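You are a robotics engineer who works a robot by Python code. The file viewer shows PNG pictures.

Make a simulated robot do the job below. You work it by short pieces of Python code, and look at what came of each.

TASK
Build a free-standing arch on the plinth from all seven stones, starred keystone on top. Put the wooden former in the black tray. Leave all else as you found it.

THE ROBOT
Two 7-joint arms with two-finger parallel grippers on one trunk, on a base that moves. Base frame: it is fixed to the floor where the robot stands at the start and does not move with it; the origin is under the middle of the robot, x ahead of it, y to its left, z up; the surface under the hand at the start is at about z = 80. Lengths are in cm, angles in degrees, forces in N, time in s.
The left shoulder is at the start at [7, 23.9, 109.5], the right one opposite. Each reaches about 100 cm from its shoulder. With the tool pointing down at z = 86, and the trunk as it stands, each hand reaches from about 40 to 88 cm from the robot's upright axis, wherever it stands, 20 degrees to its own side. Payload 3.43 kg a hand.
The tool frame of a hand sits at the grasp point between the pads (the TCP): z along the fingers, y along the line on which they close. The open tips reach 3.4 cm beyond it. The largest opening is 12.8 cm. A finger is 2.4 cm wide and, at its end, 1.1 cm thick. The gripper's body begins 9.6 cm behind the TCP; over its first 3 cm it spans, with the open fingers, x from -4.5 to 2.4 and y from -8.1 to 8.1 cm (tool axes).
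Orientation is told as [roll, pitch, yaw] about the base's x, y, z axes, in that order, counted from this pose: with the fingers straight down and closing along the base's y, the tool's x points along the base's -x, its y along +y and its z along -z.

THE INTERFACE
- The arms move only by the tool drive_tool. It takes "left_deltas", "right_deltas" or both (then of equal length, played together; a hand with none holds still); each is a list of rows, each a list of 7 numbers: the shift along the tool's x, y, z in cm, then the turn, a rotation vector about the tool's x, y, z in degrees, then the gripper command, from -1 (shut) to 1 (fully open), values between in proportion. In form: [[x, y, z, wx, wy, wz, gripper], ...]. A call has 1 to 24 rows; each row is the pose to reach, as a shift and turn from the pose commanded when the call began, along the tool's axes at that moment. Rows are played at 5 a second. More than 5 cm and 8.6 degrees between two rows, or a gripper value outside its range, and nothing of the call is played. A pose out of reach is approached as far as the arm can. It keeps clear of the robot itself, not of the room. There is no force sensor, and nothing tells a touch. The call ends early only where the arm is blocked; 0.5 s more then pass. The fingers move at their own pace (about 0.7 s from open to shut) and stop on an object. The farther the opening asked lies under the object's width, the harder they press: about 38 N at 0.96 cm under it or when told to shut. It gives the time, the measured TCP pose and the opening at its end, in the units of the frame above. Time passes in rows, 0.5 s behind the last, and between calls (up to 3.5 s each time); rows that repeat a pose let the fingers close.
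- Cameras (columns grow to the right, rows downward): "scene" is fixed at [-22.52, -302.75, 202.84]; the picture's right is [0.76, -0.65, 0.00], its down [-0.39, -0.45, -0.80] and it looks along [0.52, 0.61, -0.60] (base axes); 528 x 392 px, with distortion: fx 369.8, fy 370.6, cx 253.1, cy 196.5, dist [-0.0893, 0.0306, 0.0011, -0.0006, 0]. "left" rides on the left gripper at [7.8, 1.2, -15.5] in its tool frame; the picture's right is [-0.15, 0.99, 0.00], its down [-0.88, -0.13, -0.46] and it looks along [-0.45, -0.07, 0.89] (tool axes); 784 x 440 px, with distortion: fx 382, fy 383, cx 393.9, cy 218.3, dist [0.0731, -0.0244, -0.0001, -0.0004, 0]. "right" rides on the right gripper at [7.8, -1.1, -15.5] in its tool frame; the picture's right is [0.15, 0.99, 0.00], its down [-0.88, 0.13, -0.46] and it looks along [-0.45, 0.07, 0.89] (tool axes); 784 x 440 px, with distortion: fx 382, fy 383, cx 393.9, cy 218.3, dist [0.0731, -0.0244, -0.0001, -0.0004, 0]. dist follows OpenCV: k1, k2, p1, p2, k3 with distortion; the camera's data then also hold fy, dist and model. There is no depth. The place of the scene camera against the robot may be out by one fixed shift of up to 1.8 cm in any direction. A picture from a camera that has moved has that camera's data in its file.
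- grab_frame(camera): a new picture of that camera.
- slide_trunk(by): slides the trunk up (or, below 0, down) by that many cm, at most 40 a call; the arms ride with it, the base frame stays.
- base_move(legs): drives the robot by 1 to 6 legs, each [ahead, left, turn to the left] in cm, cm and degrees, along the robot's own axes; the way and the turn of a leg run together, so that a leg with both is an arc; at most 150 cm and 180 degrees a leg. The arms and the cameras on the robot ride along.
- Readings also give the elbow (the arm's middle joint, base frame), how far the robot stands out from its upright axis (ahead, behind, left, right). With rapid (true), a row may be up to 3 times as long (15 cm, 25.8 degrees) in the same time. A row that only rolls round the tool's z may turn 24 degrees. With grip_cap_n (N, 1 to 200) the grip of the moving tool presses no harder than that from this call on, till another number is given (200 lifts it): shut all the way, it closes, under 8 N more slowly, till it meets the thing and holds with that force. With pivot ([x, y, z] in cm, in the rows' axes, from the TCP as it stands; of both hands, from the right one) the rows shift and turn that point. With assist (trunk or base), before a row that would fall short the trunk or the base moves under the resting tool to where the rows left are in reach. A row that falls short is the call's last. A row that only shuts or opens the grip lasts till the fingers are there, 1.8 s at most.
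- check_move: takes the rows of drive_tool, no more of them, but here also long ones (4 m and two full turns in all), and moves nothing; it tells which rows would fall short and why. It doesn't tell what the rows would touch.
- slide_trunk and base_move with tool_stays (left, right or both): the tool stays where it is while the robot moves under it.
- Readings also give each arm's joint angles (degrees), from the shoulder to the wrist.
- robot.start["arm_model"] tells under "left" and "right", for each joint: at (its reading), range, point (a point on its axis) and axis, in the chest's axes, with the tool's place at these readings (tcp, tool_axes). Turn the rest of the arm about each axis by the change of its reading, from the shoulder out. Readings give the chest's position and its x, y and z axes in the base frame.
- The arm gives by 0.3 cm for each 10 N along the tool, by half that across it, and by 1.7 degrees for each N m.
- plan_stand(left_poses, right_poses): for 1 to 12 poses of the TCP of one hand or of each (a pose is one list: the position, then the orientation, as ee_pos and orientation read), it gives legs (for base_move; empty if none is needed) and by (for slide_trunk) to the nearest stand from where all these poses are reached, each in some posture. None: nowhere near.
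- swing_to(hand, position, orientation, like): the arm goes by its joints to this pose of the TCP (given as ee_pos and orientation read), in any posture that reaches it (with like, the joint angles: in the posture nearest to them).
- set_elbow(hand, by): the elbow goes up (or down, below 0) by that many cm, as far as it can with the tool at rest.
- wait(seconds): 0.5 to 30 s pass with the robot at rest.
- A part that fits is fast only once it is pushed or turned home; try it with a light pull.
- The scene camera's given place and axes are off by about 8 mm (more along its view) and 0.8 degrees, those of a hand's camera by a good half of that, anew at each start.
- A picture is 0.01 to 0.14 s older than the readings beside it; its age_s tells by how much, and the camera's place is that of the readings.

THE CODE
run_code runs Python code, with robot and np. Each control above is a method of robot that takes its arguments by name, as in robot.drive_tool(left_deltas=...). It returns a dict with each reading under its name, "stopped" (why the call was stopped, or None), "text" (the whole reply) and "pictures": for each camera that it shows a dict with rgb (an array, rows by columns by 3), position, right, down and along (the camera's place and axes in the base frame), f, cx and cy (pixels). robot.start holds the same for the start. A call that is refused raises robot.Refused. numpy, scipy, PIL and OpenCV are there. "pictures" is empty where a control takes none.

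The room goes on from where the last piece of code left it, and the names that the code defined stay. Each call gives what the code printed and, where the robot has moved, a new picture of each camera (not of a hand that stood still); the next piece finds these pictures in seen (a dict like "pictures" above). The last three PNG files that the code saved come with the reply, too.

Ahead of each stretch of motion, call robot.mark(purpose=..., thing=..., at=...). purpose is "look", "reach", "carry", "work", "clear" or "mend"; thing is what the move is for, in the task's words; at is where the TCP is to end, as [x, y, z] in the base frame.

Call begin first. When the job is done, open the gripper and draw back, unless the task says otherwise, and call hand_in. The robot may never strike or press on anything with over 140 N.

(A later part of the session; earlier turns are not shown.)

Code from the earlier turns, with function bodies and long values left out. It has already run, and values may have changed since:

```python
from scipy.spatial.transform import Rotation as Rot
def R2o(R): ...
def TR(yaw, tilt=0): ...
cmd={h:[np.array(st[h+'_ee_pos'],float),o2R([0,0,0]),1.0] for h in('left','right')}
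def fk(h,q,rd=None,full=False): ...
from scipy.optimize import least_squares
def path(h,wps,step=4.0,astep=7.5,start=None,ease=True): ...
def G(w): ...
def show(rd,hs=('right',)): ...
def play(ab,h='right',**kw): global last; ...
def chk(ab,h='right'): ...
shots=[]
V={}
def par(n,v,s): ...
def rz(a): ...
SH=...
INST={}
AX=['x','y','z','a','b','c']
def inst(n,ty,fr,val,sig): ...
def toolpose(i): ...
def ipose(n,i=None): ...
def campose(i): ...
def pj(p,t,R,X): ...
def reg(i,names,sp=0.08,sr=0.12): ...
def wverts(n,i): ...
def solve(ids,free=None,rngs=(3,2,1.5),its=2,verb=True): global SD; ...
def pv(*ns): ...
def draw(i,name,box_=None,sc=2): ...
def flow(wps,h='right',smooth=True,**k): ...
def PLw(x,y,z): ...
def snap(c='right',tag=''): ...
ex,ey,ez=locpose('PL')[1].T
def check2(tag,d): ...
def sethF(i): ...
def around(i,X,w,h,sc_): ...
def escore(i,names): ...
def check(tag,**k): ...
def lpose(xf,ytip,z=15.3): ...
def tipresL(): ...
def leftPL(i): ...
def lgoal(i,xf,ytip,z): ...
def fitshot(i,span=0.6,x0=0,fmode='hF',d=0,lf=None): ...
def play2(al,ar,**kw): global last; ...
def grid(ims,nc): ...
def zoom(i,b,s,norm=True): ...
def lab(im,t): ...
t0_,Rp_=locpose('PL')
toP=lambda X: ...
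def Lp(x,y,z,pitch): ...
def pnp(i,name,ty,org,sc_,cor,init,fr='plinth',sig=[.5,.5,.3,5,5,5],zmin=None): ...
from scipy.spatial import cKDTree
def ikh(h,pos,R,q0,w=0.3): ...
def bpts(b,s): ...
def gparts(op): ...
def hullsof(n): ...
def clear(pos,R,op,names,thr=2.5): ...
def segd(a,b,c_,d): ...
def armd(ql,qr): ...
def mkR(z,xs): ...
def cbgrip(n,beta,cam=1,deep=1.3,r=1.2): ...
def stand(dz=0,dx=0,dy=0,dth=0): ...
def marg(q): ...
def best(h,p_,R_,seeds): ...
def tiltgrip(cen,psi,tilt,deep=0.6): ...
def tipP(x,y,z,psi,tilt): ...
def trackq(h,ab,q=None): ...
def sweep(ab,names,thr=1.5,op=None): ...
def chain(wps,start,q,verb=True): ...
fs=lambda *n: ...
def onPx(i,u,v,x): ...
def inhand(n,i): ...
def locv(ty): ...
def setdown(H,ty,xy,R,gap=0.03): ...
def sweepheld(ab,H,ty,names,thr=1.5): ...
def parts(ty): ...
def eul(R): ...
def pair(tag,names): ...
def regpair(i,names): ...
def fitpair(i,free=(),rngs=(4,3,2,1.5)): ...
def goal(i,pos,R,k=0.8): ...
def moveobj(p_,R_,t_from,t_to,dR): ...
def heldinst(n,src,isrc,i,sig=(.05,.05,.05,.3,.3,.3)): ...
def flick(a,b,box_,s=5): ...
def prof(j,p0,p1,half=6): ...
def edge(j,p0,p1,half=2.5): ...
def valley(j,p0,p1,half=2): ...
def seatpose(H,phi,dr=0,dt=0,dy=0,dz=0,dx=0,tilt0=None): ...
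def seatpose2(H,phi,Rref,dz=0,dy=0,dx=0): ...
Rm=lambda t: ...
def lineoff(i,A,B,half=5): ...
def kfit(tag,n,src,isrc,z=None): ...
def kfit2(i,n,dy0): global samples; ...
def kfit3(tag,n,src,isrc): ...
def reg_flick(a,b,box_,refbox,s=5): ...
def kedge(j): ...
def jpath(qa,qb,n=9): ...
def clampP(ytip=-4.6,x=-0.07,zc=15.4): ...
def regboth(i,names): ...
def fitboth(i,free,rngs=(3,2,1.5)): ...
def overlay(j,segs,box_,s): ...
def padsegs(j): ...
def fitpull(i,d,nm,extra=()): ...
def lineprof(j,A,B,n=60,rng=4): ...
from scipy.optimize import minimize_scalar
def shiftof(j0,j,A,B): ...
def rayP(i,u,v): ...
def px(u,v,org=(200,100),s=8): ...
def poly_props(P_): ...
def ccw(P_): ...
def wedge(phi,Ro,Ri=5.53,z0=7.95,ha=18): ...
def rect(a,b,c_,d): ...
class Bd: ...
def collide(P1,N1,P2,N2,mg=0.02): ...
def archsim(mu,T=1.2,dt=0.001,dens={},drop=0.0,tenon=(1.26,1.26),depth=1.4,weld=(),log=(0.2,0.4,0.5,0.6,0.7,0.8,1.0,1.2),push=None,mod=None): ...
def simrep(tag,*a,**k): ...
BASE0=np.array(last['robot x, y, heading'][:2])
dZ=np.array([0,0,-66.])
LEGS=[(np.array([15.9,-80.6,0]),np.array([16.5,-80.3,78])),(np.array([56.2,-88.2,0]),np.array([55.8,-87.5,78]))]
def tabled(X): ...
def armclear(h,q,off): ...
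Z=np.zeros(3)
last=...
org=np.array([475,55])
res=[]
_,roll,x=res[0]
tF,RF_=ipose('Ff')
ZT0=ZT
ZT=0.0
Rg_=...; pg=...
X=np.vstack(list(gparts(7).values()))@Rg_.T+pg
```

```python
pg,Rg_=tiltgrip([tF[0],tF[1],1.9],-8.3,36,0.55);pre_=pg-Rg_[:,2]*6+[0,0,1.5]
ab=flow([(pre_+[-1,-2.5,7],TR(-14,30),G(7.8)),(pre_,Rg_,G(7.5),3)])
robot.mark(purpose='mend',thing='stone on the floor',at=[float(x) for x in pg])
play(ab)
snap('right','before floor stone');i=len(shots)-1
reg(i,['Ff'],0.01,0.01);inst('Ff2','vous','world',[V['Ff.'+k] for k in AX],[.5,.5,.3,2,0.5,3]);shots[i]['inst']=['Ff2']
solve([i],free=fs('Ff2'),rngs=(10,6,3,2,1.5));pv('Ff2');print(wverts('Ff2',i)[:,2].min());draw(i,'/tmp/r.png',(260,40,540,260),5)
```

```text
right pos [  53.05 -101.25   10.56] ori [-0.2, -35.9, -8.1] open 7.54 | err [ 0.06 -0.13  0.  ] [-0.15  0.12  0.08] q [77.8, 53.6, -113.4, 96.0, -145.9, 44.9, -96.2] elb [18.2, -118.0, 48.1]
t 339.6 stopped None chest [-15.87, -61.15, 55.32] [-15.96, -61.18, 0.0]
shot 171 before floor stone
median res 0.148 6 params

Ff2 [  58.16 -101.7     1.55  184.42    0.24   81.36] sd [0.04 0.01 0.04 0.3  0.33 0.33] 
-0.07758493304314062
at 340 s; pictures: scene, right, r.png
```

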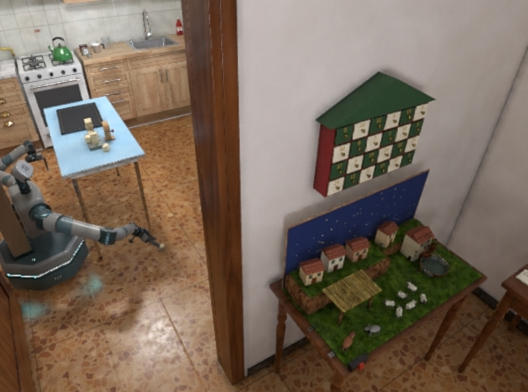

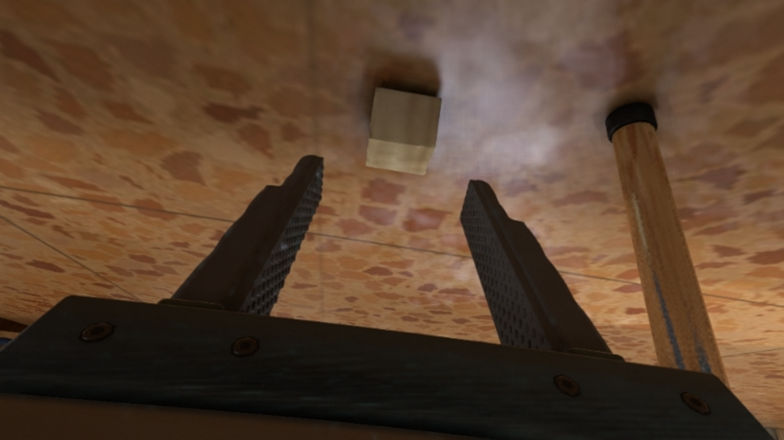

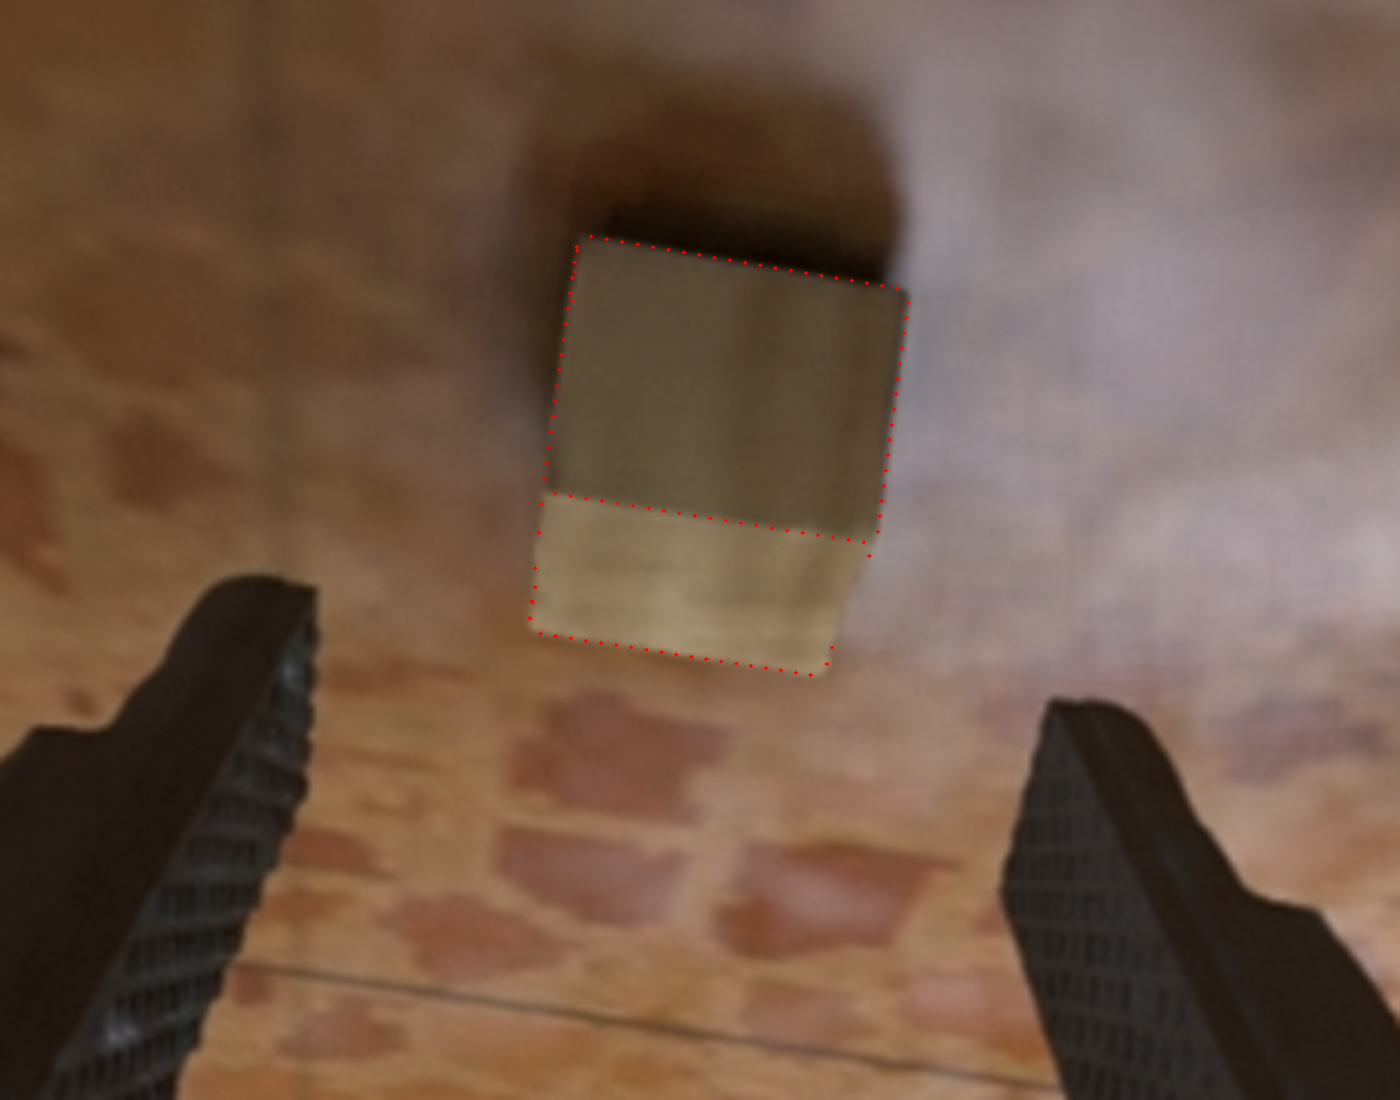

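```python
tF,_=ipose('Ff2');pg,Rg_=tiltgrip([tF[0],tF[1],tF[2]+0.25],-8.6,36,0.55);pg,Rg_=goal(171,pg,Rg_,0.8)
ab=flow([(pg,Rg_,G(6.2),2.0)])+[(pg,Rg_,-1)]*4
play(ab,grip_cap_n=38)
snap('right','floor stone gripped');i=len(shots)-1
reg(i,['Ff2'],0.01,0.01);inst('Ff3','vous','world',[V['Ff2.'+k] for k in AX],[.3,.3,.3,2,1,2]);shots[i]['inst']=['Ff3']
solve([i],free=fs('Ff3'),rngs=(8,5,3,2,1.5));pv('Ff3');HF=inhand('Ff3',i);print(HF[0]);draw(i,'/tmp/r.png',(260,60,540,280),4)
if 4.0<last['right_opening']<4.4:
    ab=flow([(pg+[-1,-2,6],Rg_,-1,2.5),(np.array([50,-114,32]),TR(-35,5),-1)])
    robot.mark(purpose='mend',thing='stone on the floor',at=[50.,-114.,96.])
    play(ab)
    q=np.array(last['right_joint angles']);print([tuple(map(float,armclear('right',q,-dZ*s)[:2])) for s in np.linspace(0,1,9)])
    X=np.vstack(list(gparts(4.2).values()))@cmd['right'][1].T+cmd['right'][0];print('hand to table',min(tabled((X-dZ*s)[::7]) for s in np.linspace(0,1,12)).round(1))
```

```text
right pos [  56.22 -101.47    4.1 ] ori [-0.1, -35.7, -8.2] open 4.13 | err [-0.09 -0.08 -0.01] [-0.16  0.34  0.46] q [71.5, 46.9, -112.7, 81.9, -146.4, 37.3, -96.7] elb [20.38, -114.34, 44.24]
t 342.3 stopped None chest [-15.86, -61.15, 55.32] [-15.96, -61.18, 0.0]
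shot 172 floor stone gripped
median res 0.166 6 params

Ff3 [  58.02 -101.8     1.68  184.64    0.73   80.56] sd [0.03 0.02 0.02 0.21 0.4  0.55] 
[ 0.05 -0.06  3.04]
right pos [  50.11 -114.13   32.02] ori [-0.3, -4.8, -34.6] open 4.13 | err [ 0.11 -0.13  0.02] [-0.13  0.33  0.37] q [104.3, 58.2, -112.7, 78.2, -84.5, 78.6, -126.8] elb [15.46, -119.99, 60.08]
t 345.2 stopped None chest [-15.95, -61.14, 55.18] [-15.96, -61.18, 0.0]
[(24.3, 22.3), (24.5, 17.6), (24.4, 16.0), (24.7, 16.1), (26.7, 18.7), (27.4, 20.8), (30.1, 23.6), (34.7, 28.7), (40.5, 34.9)]
hand to table 12.3
at 345 s; pictures: scene, right, r.png
```

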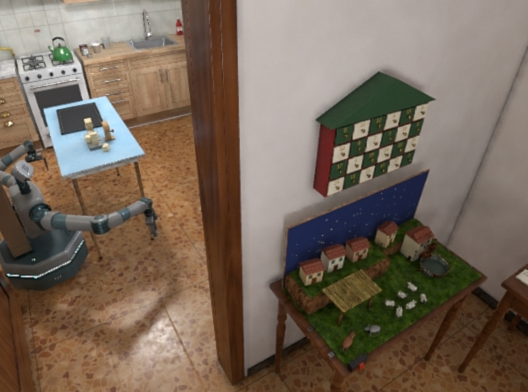

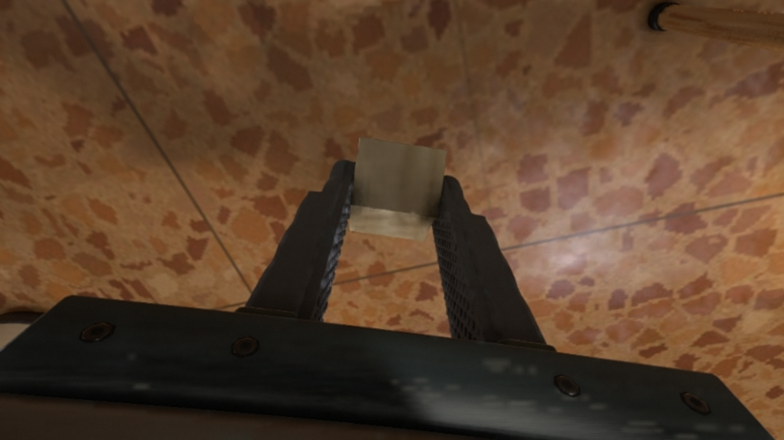

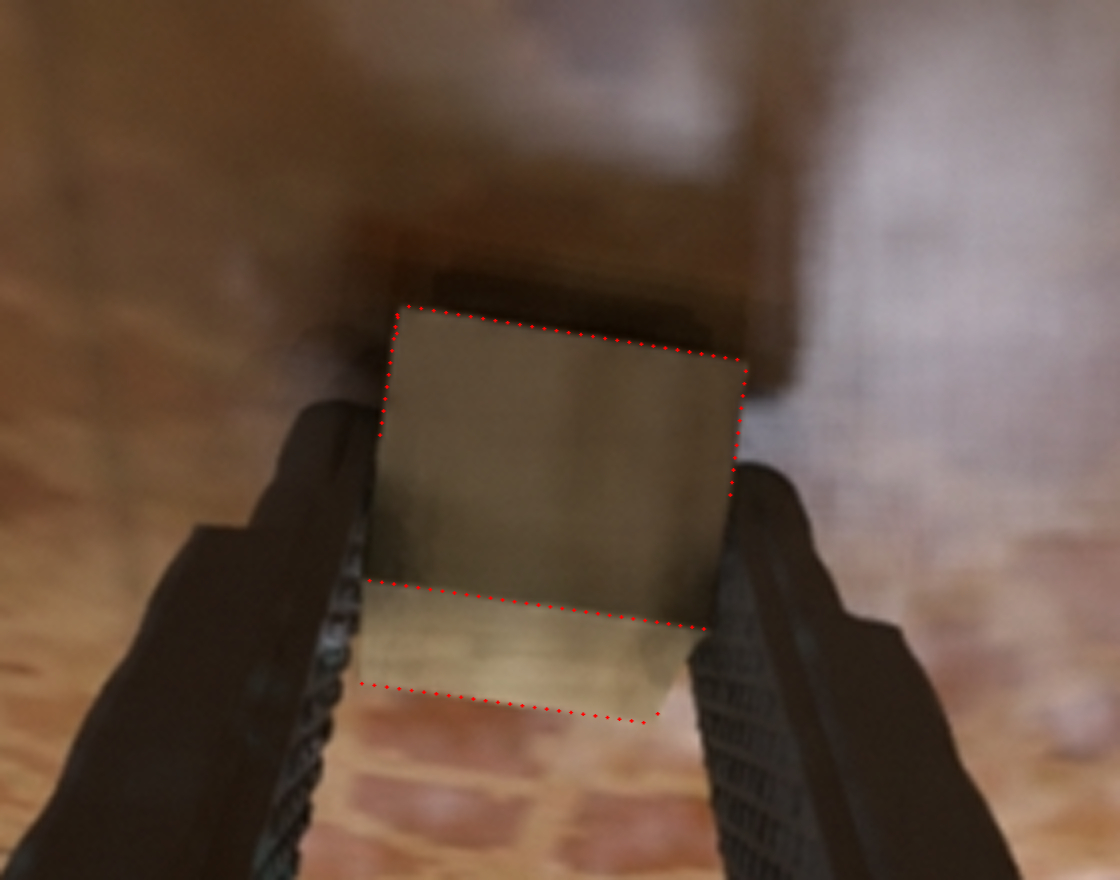

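```python
ZT=ZT0
for by in(40,23.5):
    last=robot.slide_trunk(by=by)
    for h in('left','right'): cmd[h][0]=cmd[h][0]+[0,0,by]
    if last['stopped']: print(last['text']);break
show(last,('right',))
b0=np.array(last['robot x, y, heading']);d=BASE0-b0[:2]
robot.mark(purpose='mend',thing='stone on the floor',at=[float(x) for x in cmd['right'][0]+np.r_[d,0]])
last=robot.base_move(legs=[[float(d[0]),float(d[1]),0]])
b1=np.array(last['robot x, y, heading']);dR=rz(b1[2]-b0[2])
for h in('left','right'): cmd[h][0]=np.r_[b1[:2],0]+dR@(cmd[h][0]-np.r_[b0[:2],0]);cmd[h][1]=dR@cmd[h][1]
show(last,('left','right'))
snap('right','back');i=len(shots)-1
```

```text
right pos [  50.02 -114.14   95.38] ori [-0.3, -4.8, -34.7] open 4.13 | err [ 0.02 -0.14 -0.12] [-0.13  0.33  0.27] q [105.1, 58.3, -113.5, 78.4, -84.1, 78.6, -126.8] elb [15.54, -119.67, 123.93]
t 354.4 stopped None chest [-15.82, -61.21, 118.31] [-15.96, -61.18, 0.0]
left pos [ 15.91  54.14 103.41] ori [-0.2, 0.2, 80.0] open 12.76 | err [-0.15 -0.42 -0.09] [-0.23 -0.16  0.1 ] q [101.6, 114.8, -81.7, 110.7, -87.8, 109.0, -104.0] elb [-15.99, 48.6, 115.87]
right pos [ 57.93 -68.51  95.59] ori [-0.1, -4.9, -34.8] open 4.13 | err [ 0.12 -0.17  0.09] [-0.02  0.14  0.29] q [105.2, 58.4, -113.4, 78.5, -84.1, 78.5, -126.8] elb [22.99, -74.4, 123.76]
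t 357.6 stopped None chest [-7.85, -15.49, 118.38] [-8.06, -15.4, -0.1]
shot 173 back
at 358 s; pictures: scene, right, left
```

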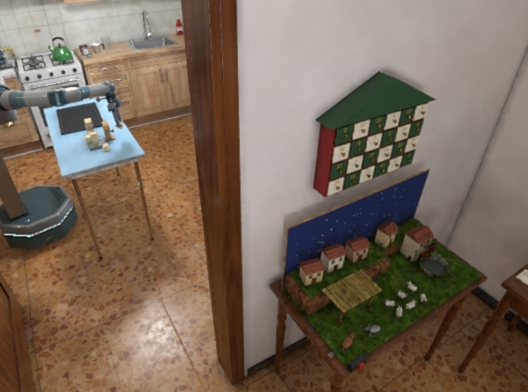

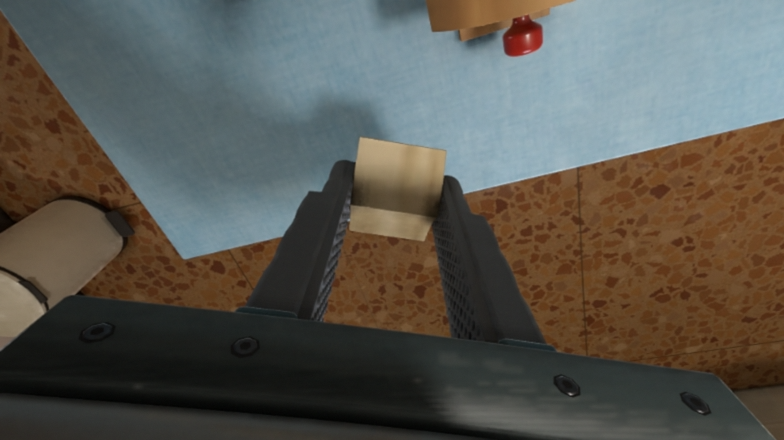

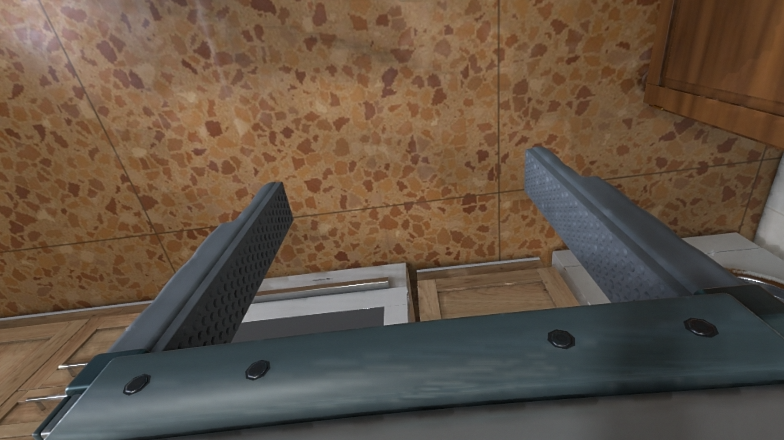

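```python
qR=np.array(last['right_joint angles']);qL=np.array(last['left_joint angles'])
# F on its joint face
def facedown(H,xy,psi,k0,k1):
    # tilt about the closing axis so that the joint face (vertices k0,k1) is level
    v=locv('vous');e=H[1]@(v[k1]-v[k0]);so=minimize_scalar(lambda t:abs((TR(psi,t)@e)[2]),bounds=(-85,-40),method='bounded');return so.x
tlF=[facedown(HF,0,-105,a,b) for a,b in((0,5),(4,9))];print(tlF)
RFs=TR(-105,tlF[1]);pFs,_=setdown(HF,'vous',(-17,-18),RFs);print(toP(pFs),eul(Rp_.T@RFs@HF[1]),clear(pFs,RFs,6,['PL'],4))
pT_,RT_=cbgrip('Tq',25,1);print(np.round(R2o(RT_),1),clear(pT_,RT_,7.5,['PL','A2n','Ft','Kh','B1d'],4))
HT=(RT_.T@(ipose('Tq')[0]-pT_),RT_.T@ipose('Tq')[1]);RTs=TR(-110,-65);pTs,_=setdown(HT,'vous',(-6,-19),RTs);print(eul(Rp_.T@RTs@HT[1]),clear(pTs,RTs,7.5,['PL'],4))
tK_,RK_=ipose('Kh');RKg=TR(-128.1,-8);pKg=tK_+RK_@[0,0.3,0.6]+RKg[:,2]*(0.6-3.4);print('K',clear(pKg,RKg,5.4,['PL','A2n','Ch','B1d','A1','Ft'],3))
RKs=TR(-100,-2);pKs=PLw(-14,-5,2.5)
tC_,RC_=ipose('Ch');RCg=TR(-128,8);pCg=tC_+np.array([0,0,0.5])-RC_@[0,0,0.3]+RCg[:,2]*(0.6-3.4);print('c1',clear(pCg,RCg,5.2,['PL','A2n','B1d','A1','Ft'],3))
up=np.array([0,0,1.])
wps=[('F mid',(PLw(5,-21,13),TR(-75,-30))),('F down',(pFs,RFs)),('F back',(pFs-RFs[:,2]*5+up*5,RFs)),('T pre',(pT_-RT_[:,2]*8,RT_)),('T',(pT_,RT_)),('T up',(pT_+up*6,RT_)),('T down',(pTs,RTs)),('T back',(pTs-RTs[:,2]*5+up*6,RTs)),
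 ('K pre',(pKg+up*12,RKg)),('K',(pKg,RKg)),('K up',(pKg+up*4-ex*3,RKg)),('K down',(pKs,RKs)),('c pre',(pCg+up*12,RCg)),('c',(pCg,RCg)),('c up',(pCg+up*13-ey*3,RCg)),('turn',(PLw(0,-5,19),TR(-205,8))),('B2',(PLw(0,-6.4,13.2),TR(-280,-8)))]
st_,q_=chain(wps,list(cmd['right']),qR)
pW=PLw(-13,13,22);RW=TR(-55,30);qW,e=ikh('left',pW,RW,np.array([100,10,-90,100,-80,70,-130.]));print(qW.round(0),e,fk('left',qW,full=True)[2][3])
q=qR;st_=list(cmd['right'])
for nm,(p_,R_) in wps:
    ab=path('right',[(p_,R_,0)],start=st_);q=trackq('right',ab,q)[-1][0];st_=list(ab[-1])
    XL=np.vstack(list(gparts(12.8).values()))@RW.T+pW;XR=np.vstack(list(gparts(6).values()))@R_.T+p_
    print(nm,round(armd(qW,q),1),cKDTree(XL[::3]).query(XR[::3])[0].min().round(1),end=' | ')
```

```text
[np.float64(-40.00000531201025), np.float64(-67.57653008563973)]
[-17.18 -20.82   1.03] [np.float64(-72.09272610449867), np.float64(1.2324455389241376), np.float64(-3.96905144766481)] {'fing/table': 0.98, 'body/table': 2.64}
[  0.  -25.  -46.4] {'fing/table': 0.67, 'fing/PL': 0.34, 'fing/A2n': 0.04, 'fing/Ft': 3.25, 'body/A2n': 1.64, 'body/Ft': 2.85, 'cam/A2n': 3.3}
[np.float64(0.0), np.float64(0.0), np.float64(-99.875918367031)] {'fing/table': 1.48, 'body/table': 3.9}
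K {'fing/PL': 1.86, 'fing/A2n': -0.17, 'fing/Ch': 1.39}
c1 {'fing/PL': 1.91, 'fing/B1d': -0.68, 'fing/A1': -0.06, 'fing/Ft': 2.84, 'body/B1d': 1.03}
  F mid     n 8 err 0.0 marg 19.0 [ 101.   73. -112.   62.  -55.   96. -118.] [ 14. -79. 120.]
  F down    n 7 err 0.0 marg 12.0 [  85.   97. -135.   78.   -8.   81. -138.] [ -4. -82. 117.]
  F back    n 3 err 0.0 marg 17.0 [  86.  102. -122.   74.  -16.   91. -127.] [ -8. -82. 117.]
  T pre     n 15 err 0.0 marg 19.0 [  87.   85.  -97.  125. -121.   81.  -89.] [  6. -82. 118.]
  T         n 2 err 0.0 marg 23.0 [  81.   82. -102.  116. -127.   71.  -89.] [  8. -81. 116.]
  T up      n 2 err 0.0 marg 25.0 [  86.   84.  -98.  119. -121.   78.  -93.] [  7. -81. 118.]
  T down    n 15 err 0.0 marg 28.0 [  69.   87. -114.   68.   -3.   79. -131.] [  3. -82. 116.]
  T back    n 3 err 0.0 marg 27.0 [  75.   93. -107.   65.  -12.   88. -121.] [ -1. -82. 117.]
  K pre     n 8 err 0.0 marg 22.0 [ 84.  80. -76. 122. -85.  90. -10.] [ 10. -81. 118.]
  K         n 3 err 0.0 marg 22.0 [ 73.  79. -83. 121. -96.  75. -10.] [ 10. -81. 116.]
  K up      n 2 err 0.0 marg 17.0 [ 76.  83. -81. 127. -93.  79.  -8.] [  7. -81. 117.]
  K down    n 4 err 0.0 marg 9.0 [  69.   88.  -88.  135. -103.   75.  -32.] [  3. -82. 117.]
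  c pre     n 6 err 0.0 marg 9.0 [ 88.  63. -80. 115. -87. 106.   0.] [ 21. -76. 118.]
  c         n 3 err 0.0 marg 13.0 [ 77.  63. -85. 114. -98.  94.  -0.] [ 21. -76. 114.]
  c up      n 4 err 0.0 marg 8.0 [ 89.  66. -79. 114. -87. 107.  -4.] [ 19. -77. 119.]
  turn      n 11 err 0.0 marg 8.0 [ 89.  72. -79. 107. -80. 104.  61.] [ 15. -79. 119.]
  B2        n 11 err 0.0 marg 13.0 [ 85.  74. -83. 115. -95.  98. 141.] [ 14. -79. 118.]
[ 108.  -10.  -93.  113. -105.   68. -106.] 0.0021458866251785383 [ 38.54  -1.7  130.9 ]
F mid 27.3 32.1 | F down 27.5 29.7 | F back 27.5 30.1 | T pre 25.5 7.9 | T 27.5 11.7 | T up 27.5 10.9 | T down 27.5 30.0 | T back 27.5 29.7 | K pre 24.0 10.0 | K 24.8 7.5 | K up 23.2 5.0 | K down 22.9 1.0 | c pre 21.2 8.8 | c 21.1 6.5 | c up 23.1 10.8 | turn 27.3 16.0 | B2 26.2 10.6 |
at 358 s; pictures: none, as the robot has not moved
```

```python
for b_ in(12,16,20):
    pT_,RT_=cbgrip('Tq',b_,1);HT=(RT_.T@(ipose('Tq')[0]-pT_),RT_.T@ipose('Tq')[1]);RTs=TR(-110,b_-90);pTs,_=setdown(HT,'vous',(-6,-19),RTs)
    print(b_,clear(pT_,RT_,7,['PL','A2n','Ft','Kh','B1d'],3),clear(pTs,RTs,7,['PL'],4))
for tl in(4,8,12):
    RKg=TR(-128.1,tl);pKg=tK_+RK_@[0,0.2,0.6]+RKg[:,2]*(0.6-3.4);print('K',tl,clear(pKg,RKg,5.4,['PL','A2n','Ch','B1d','A1','Ft'],3))
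for tl in(-8,-12,-16):
    RCg=TR(-128,tl);pCg=tC_+np.array([0,0,0.5])-RC_@[0,0,0.3]+RCg[:,2]*(0.6-3.4);print('c1',tl,clear(pCg,RCg,5.3,['PL','A2n','B1d','A1','Ft'],3))
pW=PLw(-13,15,22)
m_=np.r_[BASE0+(50,28),108]
al=flow([(m_,TR(10,12),1),(pW,RW,1)],h='left',step=4.9,astep=8.4);print(len(al));chk(al,'left');o=trackq('left',al);print(o[-1][0].round(0),min(marg(x) for x,_ in o))
RFs=TR(-105,tlF[1]);pFs,_=setdown(HF,'vous',(-17,-18),RFs,gap=1.0)
ar=flow([(PLw(8,-20,13),TR(-65,-22),-1),(pFs+up*4+ex*3,TR(-100,-62),-1),(pFs,RFs,-1,1.5)]);print(len(ar));chk(ar);sweep(ar,['PL','A2n','Ft','Tq'],3,4.2);sweepheld(ar,HF,'vous',['PL','A2n','Ft','Tq'],4)
```

```text
12 {'fing/table': 0.84, 'fing/PL': 0.39, 'fing/A2n': 1.34} {'fing/table': 1.68, 'body/table': 0.31}
16 {'fing/table': 0.78, 'fing/PL': 0.33, 'fing/A2n': 0.91, 'body/A2n': 2.66, 'body/Ft': 2.88} {'fing/table': 1.61, 'body/table': 1.4}
20 {'fing/table': 0.73, 'fing/PL': 0.32, 'fing/A2n': 0.54, 'body/A2n': 2.23, 'body/Ft': 2.95} {'fing/table': 1.55, 'body/table': 2.51}
K 4 {'fing/PL': 1.95, 'fing/A2n': 0.54, 'fing/Ch': 1.26, 'fing/B1d': 2.59}
K 8 {'fing/PL': 1.87, 'fing/A2n': 0.65, 'fing/Ch': 1.16, 'fing/B1d': 2.22}
K 12 {'fing/PL': 1.8, 'fing/A2n': 0.63, 'fing/Ch': 1.11, 'fing/B1d': 1.69, 'fing/A1': 2.6, 'body/B1d': 2.44}
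c1 -8 {'fing/PL': 1.91, 'fing/B1d': 0.73, 'fing/A1': 0.7, 'body/B1d': 2.86}
c1 -12 {'fing/PL': 1.83, 'fing/A2n': 2.61, 'fing/B1d': 1.1, 'fing/A1': 0.68}
c1 -16 {'fing/PL': 1.76, 'fing/A2n': 2.15, 'fing/B1d': 1.55, 'fing/A1': 0.66}
24
every row is in reach
[  98.   -7.  -86.  115. -110.   79. -109.] 5.782996998573438
20
every row is in reach
clearances {'fing/table': (1.95, 19)}
held clearances {'Ft': (3.36, 1), 'Tq': (3.29, 9)}
at 358 s; pictures: scene
```

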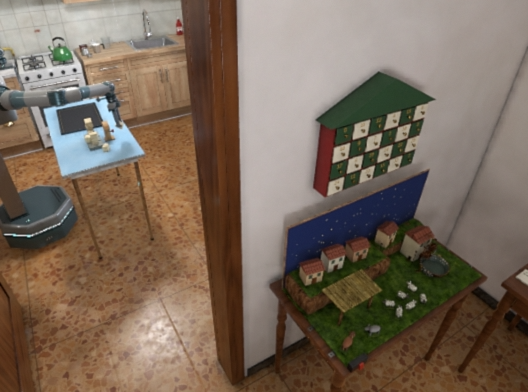

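```python
robot.mark(purpose='mend',thing='stone from the floor',at=[float(x) for x in pFs])
play2(al,ar)
snap('right','F low');snap('left','F low');i=len(shots)-2
names=['PL','A1','A2n','B1d','Ft','Kh','Ch','Tq']
reg(i,names,0.3,0.3);reg(i+1,names,0.4,0.4)
solve([i,i+1],free=fs('s%d'%i,'s%d'%(i+1)),rngs=(10,6,4,2,1.5));pv('s%d'%i,'s%d'%(i+1))
draw(i,'/tmp/r.png');draw(i+1,'/tmp/l.png')
```

```text
left pos [ 31.68 -40.05 104.35] ori [-0.1, -29.9, -54.9] open 12.76 | err [ 0.04 -0.49 -0.02] [0.03 0.13 0.05] q [97.1, -7.1, -84.3, 116.2, -110.0, 80.7, -108.9] elb [40.6, -0.28, 124.1]
right pos [ 21.32 -74.58  84.49] ori [-0.2, 67.3, -104.7] open 4.13 | err [ 0.1  -0.49  0.12] [-0.25  0.15  0.48] q [80.9, 98.6, -126.8, 79.7, -10.8, 80.8, -134.8] elb [-5.31, -82.14, 117.29]
t 363.5 stopped None chest [-7.81, -16.01, 118.45] [-8.06, -15.4, -0.2]
shot 174 F low
shot 175 F low
median res 0.298 12 params

s174 [ 0.23 -0.02 -0.11  0.03  0.07  0.2 ] sd [0.02 0.01 0.02 0.04 0.06 0.04] 
s175 [-0.07  0.    0.11  0.23 -0.21  0.23] sd [0.03 0.02 0.03 0.06 0.07 0.05]
at 364 s; pictures: scene, right, left, r.png, l.png
```

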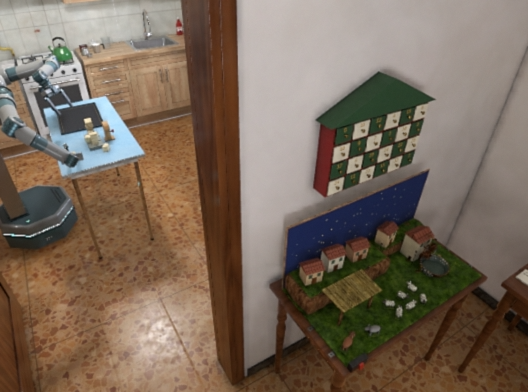

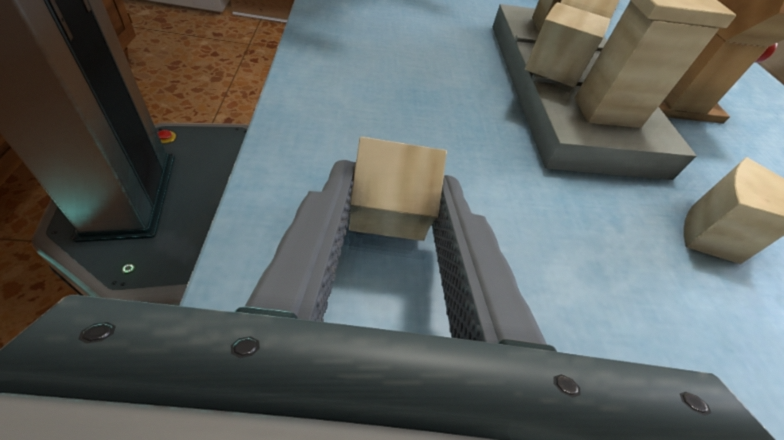

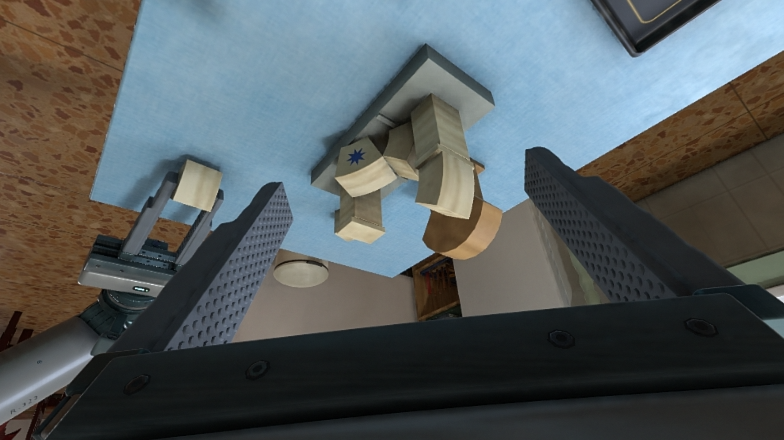

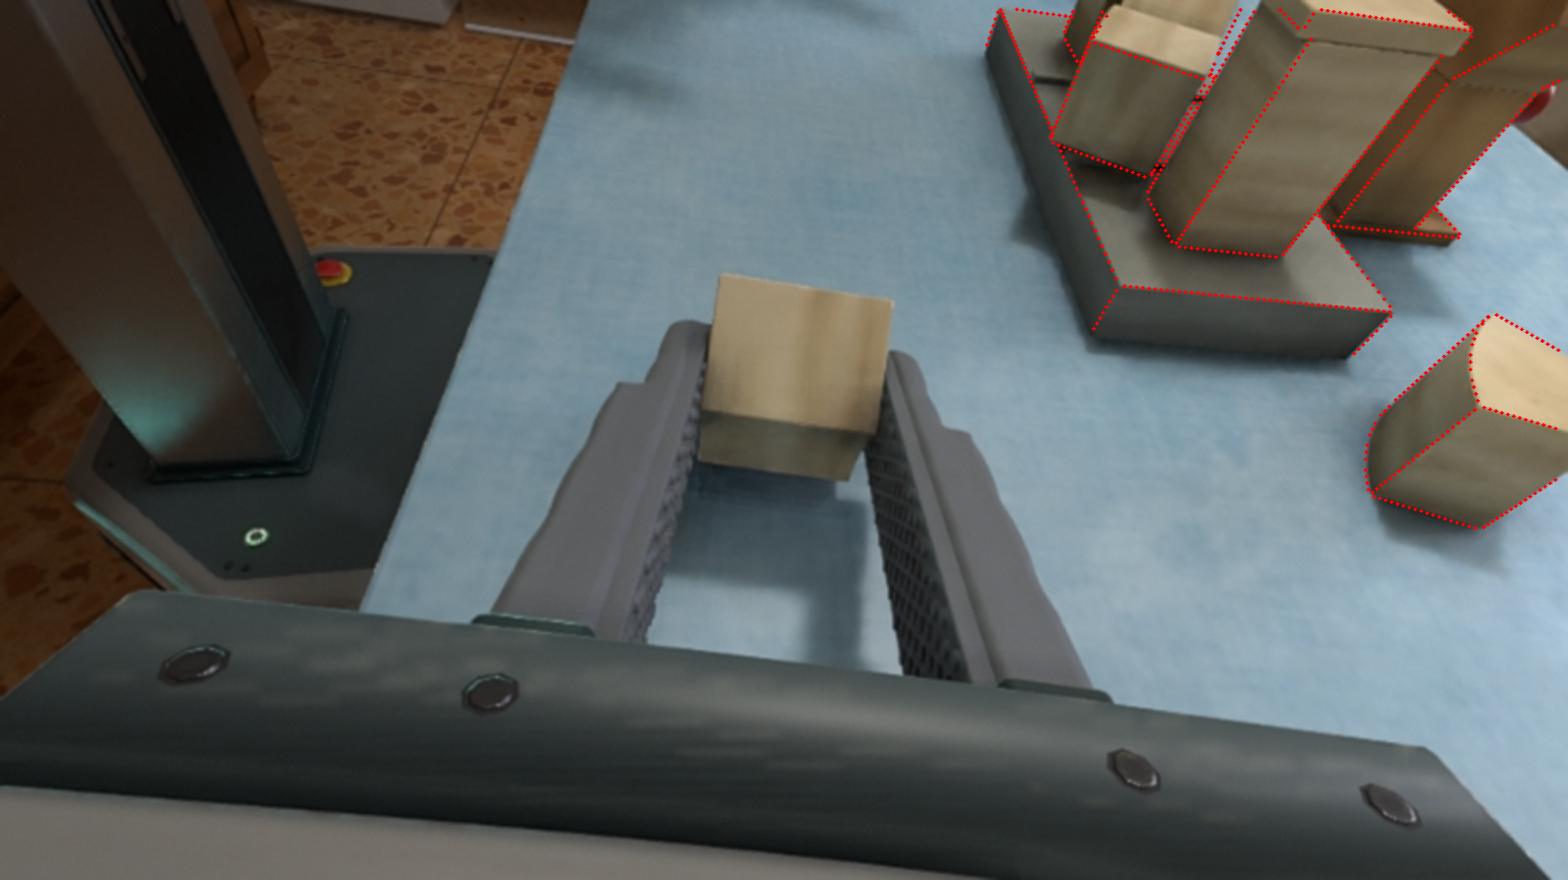

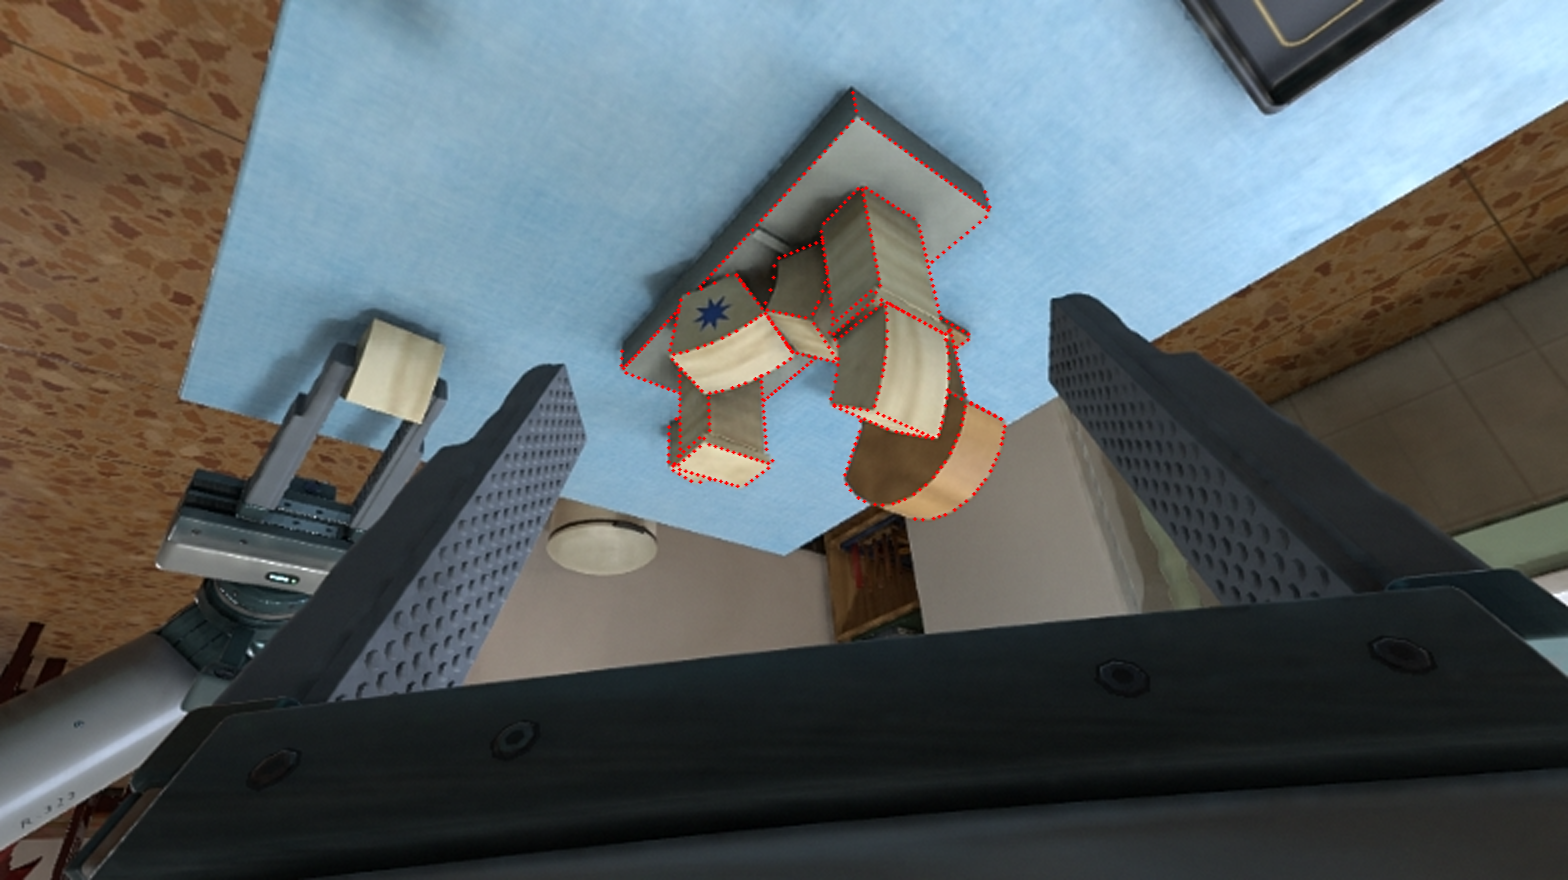

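```python
i=174;tp,tR=toolpose(i);inst('Fs','vous','plinth',[*toP(tp+tR@HF[0]),*eul(Rp_.T@tR@HF[1])],[.1,.1,.1,1,1,1])
for j in(i,i+1): shots[j]['inst'].append('Fs')
solve([i,i+1],free=fs('Fs'),rngs=(3,2,1.5));pv('Fs');gap=wverts('Fs',i)[:,2].min()-ZT;print('gap',gap,wverts('Fs',i)[[4,9,14,19],2]-ZT)
pd=cmd['right'][0]-up*(gap-0.02);Rd=cmd['right'][1]
V['Fs.z']-=gap
pT_,RT_=cbgrip('Tq',19,1);preT=pT_-RT_[:,2]*6+up*1.5
ab=flow([(pd,Rd,-1,0.5)])+[(pd,Rd,G(6.5))]*2
ab2=flow([(pd-Rd[:,2]*2+up*5,Rd,G(6.8),2.5),(PLw(-6,-21,13),TR(-75,-22),G(7)),(preT,RT_,G(7))],start=list(ab[-1]),smooth=False)
sweep(ab2,['PL','A2n','Ft','Tq','Fs','Kh'],1.5);print(len(ab),len(ab2))
play(ab)
robot.mark(purpose='mend',thing='stone lying on its side',at=[float(x) for x in pT_])
ab2=flow([(pd-Rd[:,2]*2+up*5,Rd,G(6.8),2.5),(PLw(-6,-21,13),TR(-75,-22),G(7)),(preT,RT_,G(7))]);play(ab2)
def both(tag,names,free=(),rngs=(3,2,1.5)):
    snap('right',tag);snap('left',tag);i=len(shots)-2
    reg(i,names,0.25,0.3);reg(i+1,names,0.15,0.15)
    for k in AX: par('s%d.%s'%(i+1,k),V['s%d.%s'%(both.prev,k)],0.15)
    ty='rf%.2f'%shots[i]['open'];SH[ty]=[];inst('RF%d'%i,ty,'world',[*shots[i]['tp'],*eul(shots[i]['tR'])],[0]*6);shots[i+1]['inst'].append('RF%d'%i)
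    solve([i,i+1],free=fs('s%d'%i,'s%d'%(i+1)),rngs=(8,5,3),verb=False);solve([i,i+1],free=fs('s%d'%i,'s%d'%(i+1),*free),rngs=rngs);pv('s%d'%i,'s%d'%(i+1),*free);both.prev=i+1
    tp,tR=toolpose(i);print('true tool',toP(tp),'true-cmd',(tp-shots[i]['cmd'][0])@Rp_,'rot',np.degrees(Rot.from_matrix(tR@shots[i]['cmd'][1].T).as_rotvec())@Rp_);return i
both.prev=175
inst('Fs','vous','plinth',[V['Fs.'+k] for k in AX],[.2,.2,.05,.3,.3,2])
i=both('above T',['PL','A1','A2n','B1d','Ft','Kh','Ch','Tq','Fs'],('Fs',));draw(i,'/tmp/r.png')
```

```text
median res 0.216 6 params

Fs [-16.65 -18.43   0.95 -72.35   1.49  -2.89] sd [0.01 0.01 0.01 0.18 0.28 0.3 ] 
gap 1.0384951035083105 [1.16 1.15 1.05 1.04]
clearances {'fing/Fs': (0.75, 0), 'fing/A2n': (1.1, 17)}
7 18
right pos [ 21.25 -74.45  83.46] ori [-0.4, 67.4, -104.8] open 6.46 | err [ 0.03 -0.36  0.11] [-0.13  0.19  0.57] q [77.7, 96.7, -127.2, 78.4, -8.1, 80.5, -138.0] elb [-4.07, -82.23, 117.39]
t 365.2 stopped None chest [-7.92, -16.04, 118.51] [-8.06, -15.4, -0.2]
right pos [ 41.39 -71.08  91.66] ori [0.1, -18.9, -46.1] open 6.97 | err [ 0.15 -0.25  0.12] [0.14 0.   0.28] q [79.1, 84.0, -85.3, 119.0, -113.0, 82.5, -96.8] elb [6.56, -81.78, 117.24]
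t 369.8 stopped None chest [-7.93, -16.0, 118.53] [-8.06, -15.4, -0.2]
shot 176 above T
shot 177 above T
median res 0.245 18 params

s176 [-0.   -0.02 -0.06  0.29 -0.04  0.17] sd [0.01 0.   0.01 0.02 0.03 0.02] 
s177 [-0.08 -0.    0.11  0.24 -0.2   0.26] sd [0.03 0.02 0.03 0.05 0.06 0.04] 
Fs [-16.73 -18.33  -0.1  -72.27   1.3   -4.62] sd [0.03 0.07 0.05 0.29 0.27 0.73] 
true tool [  2.22 -14.26   9.24] true-cmd [ 0.26 -0.17  0.07] rot [0.4  0.22 0.54]
at 370 s; pictures: scene, right, r.png
```

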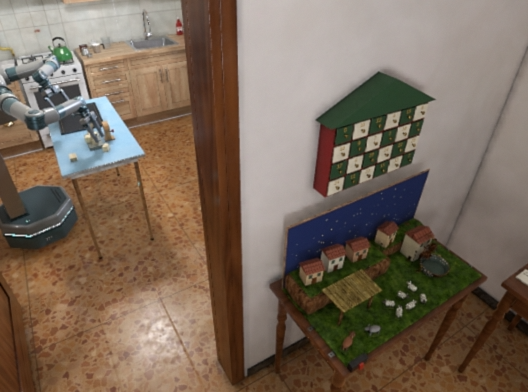

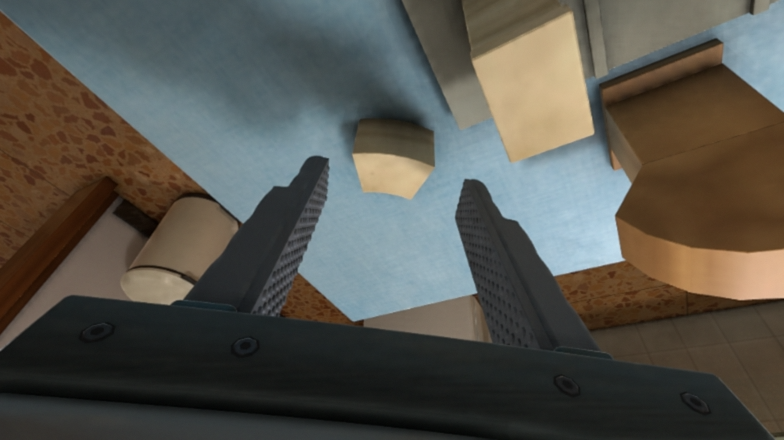

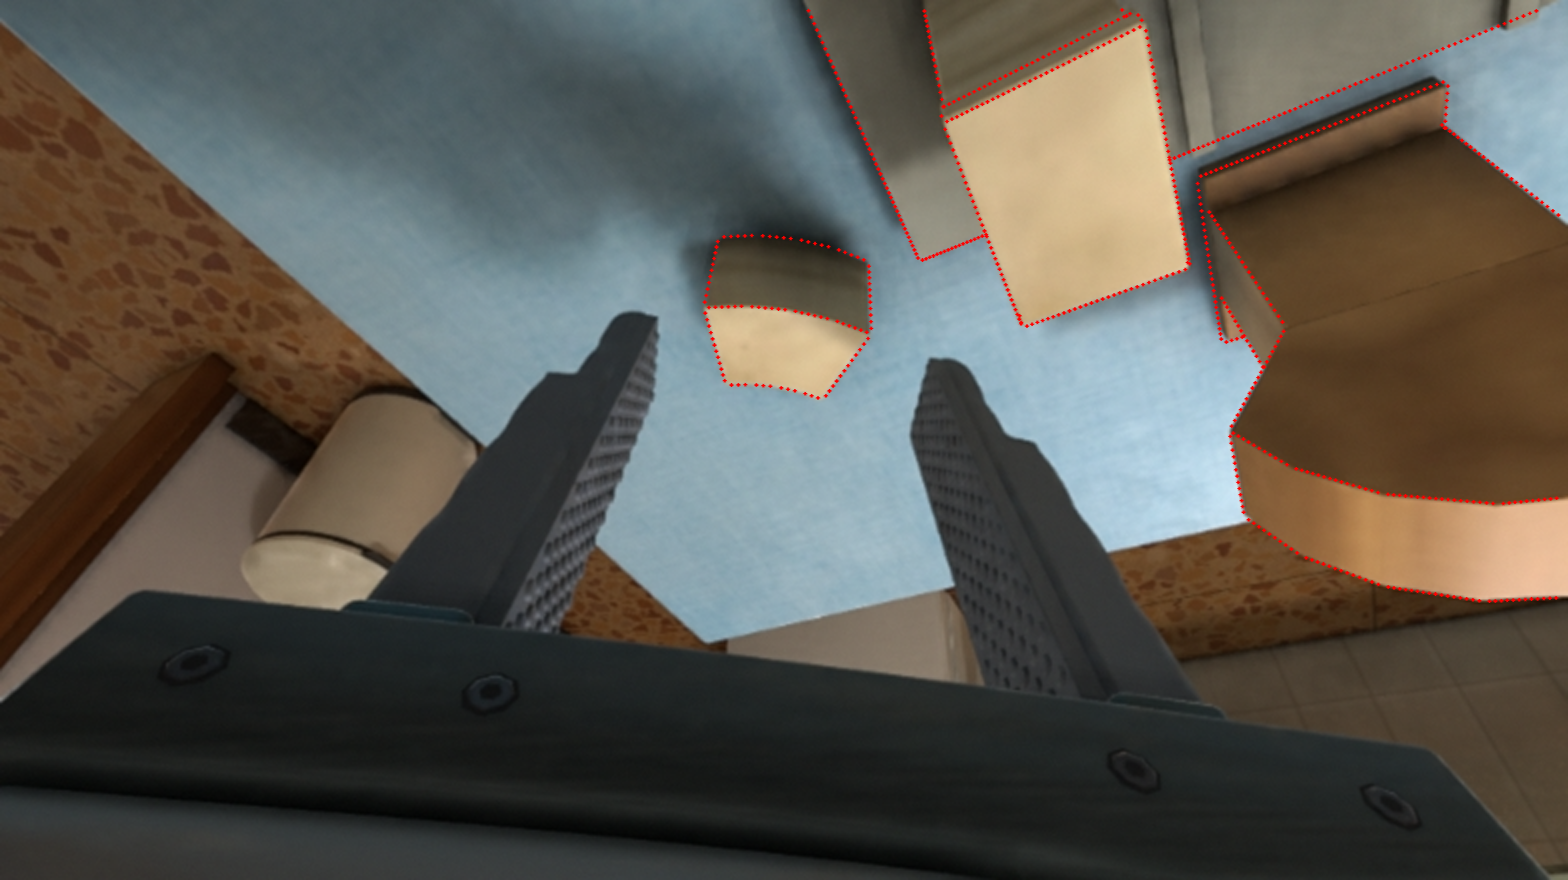

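```python
pg,Rg_=goal(176,pT_,RT_,0.9)
play(flow([(pg,Rg_,G(6.6),2.0)])+[(pg,Rg_,-1)]*4,grip_cap_n=25)
clone_=lambda n,src,sig: inst(n,INST[src]['ty'],'plinth',[V[src+'.'+k] for k in AX],sig)
clone_('Tg','Tq',[.3,.3,.05,0,1,3])
i=both('T gripped',['PL','A1','A2n','B1d','Ft','Kh','Ch','Tg','Fs'],('Tg',));HT=inhand('Tg',i);print(HT[0]);draw(i,'/tmp/r.png',(260,60,540,280),4)
```

```text
right pos [ 42.28 -72.3   84.34] ori [0.0, -19.0, -46.6] open 5.37 | err [-0.1  -0.25  0.04] [0.39 0.13 0.24] q [71.8, 81.7, -88.6, 113.8, -119.1, 73.3, -94.9] elb [7.57, -81.35, 115.67]
t 372.6 stopped None chest [-7.93, -15.98, 118.53] [-8.06, -15.4, -0.2]
shot 178 T gripped
shot 179 T gripped
median res 0.233 17 params

s178 [0.1  0.07 0.03 0.25 0.2  0.43] sd [0.01 0.   0.   0.03 0.04 0.03] 
s179 [-0.09 -0.01  0.12  0.25 -0.2   0.26] sd [0.03 0.02 0.03 0.05 0.05 0.04] 
Tg [  5.04 -16.46  -0.39   0.   -89.83 -35.56] sd [0.02 0.02 0.02 0.   0.19 0.26] 
true tool [  3.38 -15.25   1.92] true-cmd [ 0.09 -0.15 -0.  ] rot [0.58 0.4  0.69]
[-1.21 -0.    2.85]
at 373 s; pictures: scene, right, r.png
```

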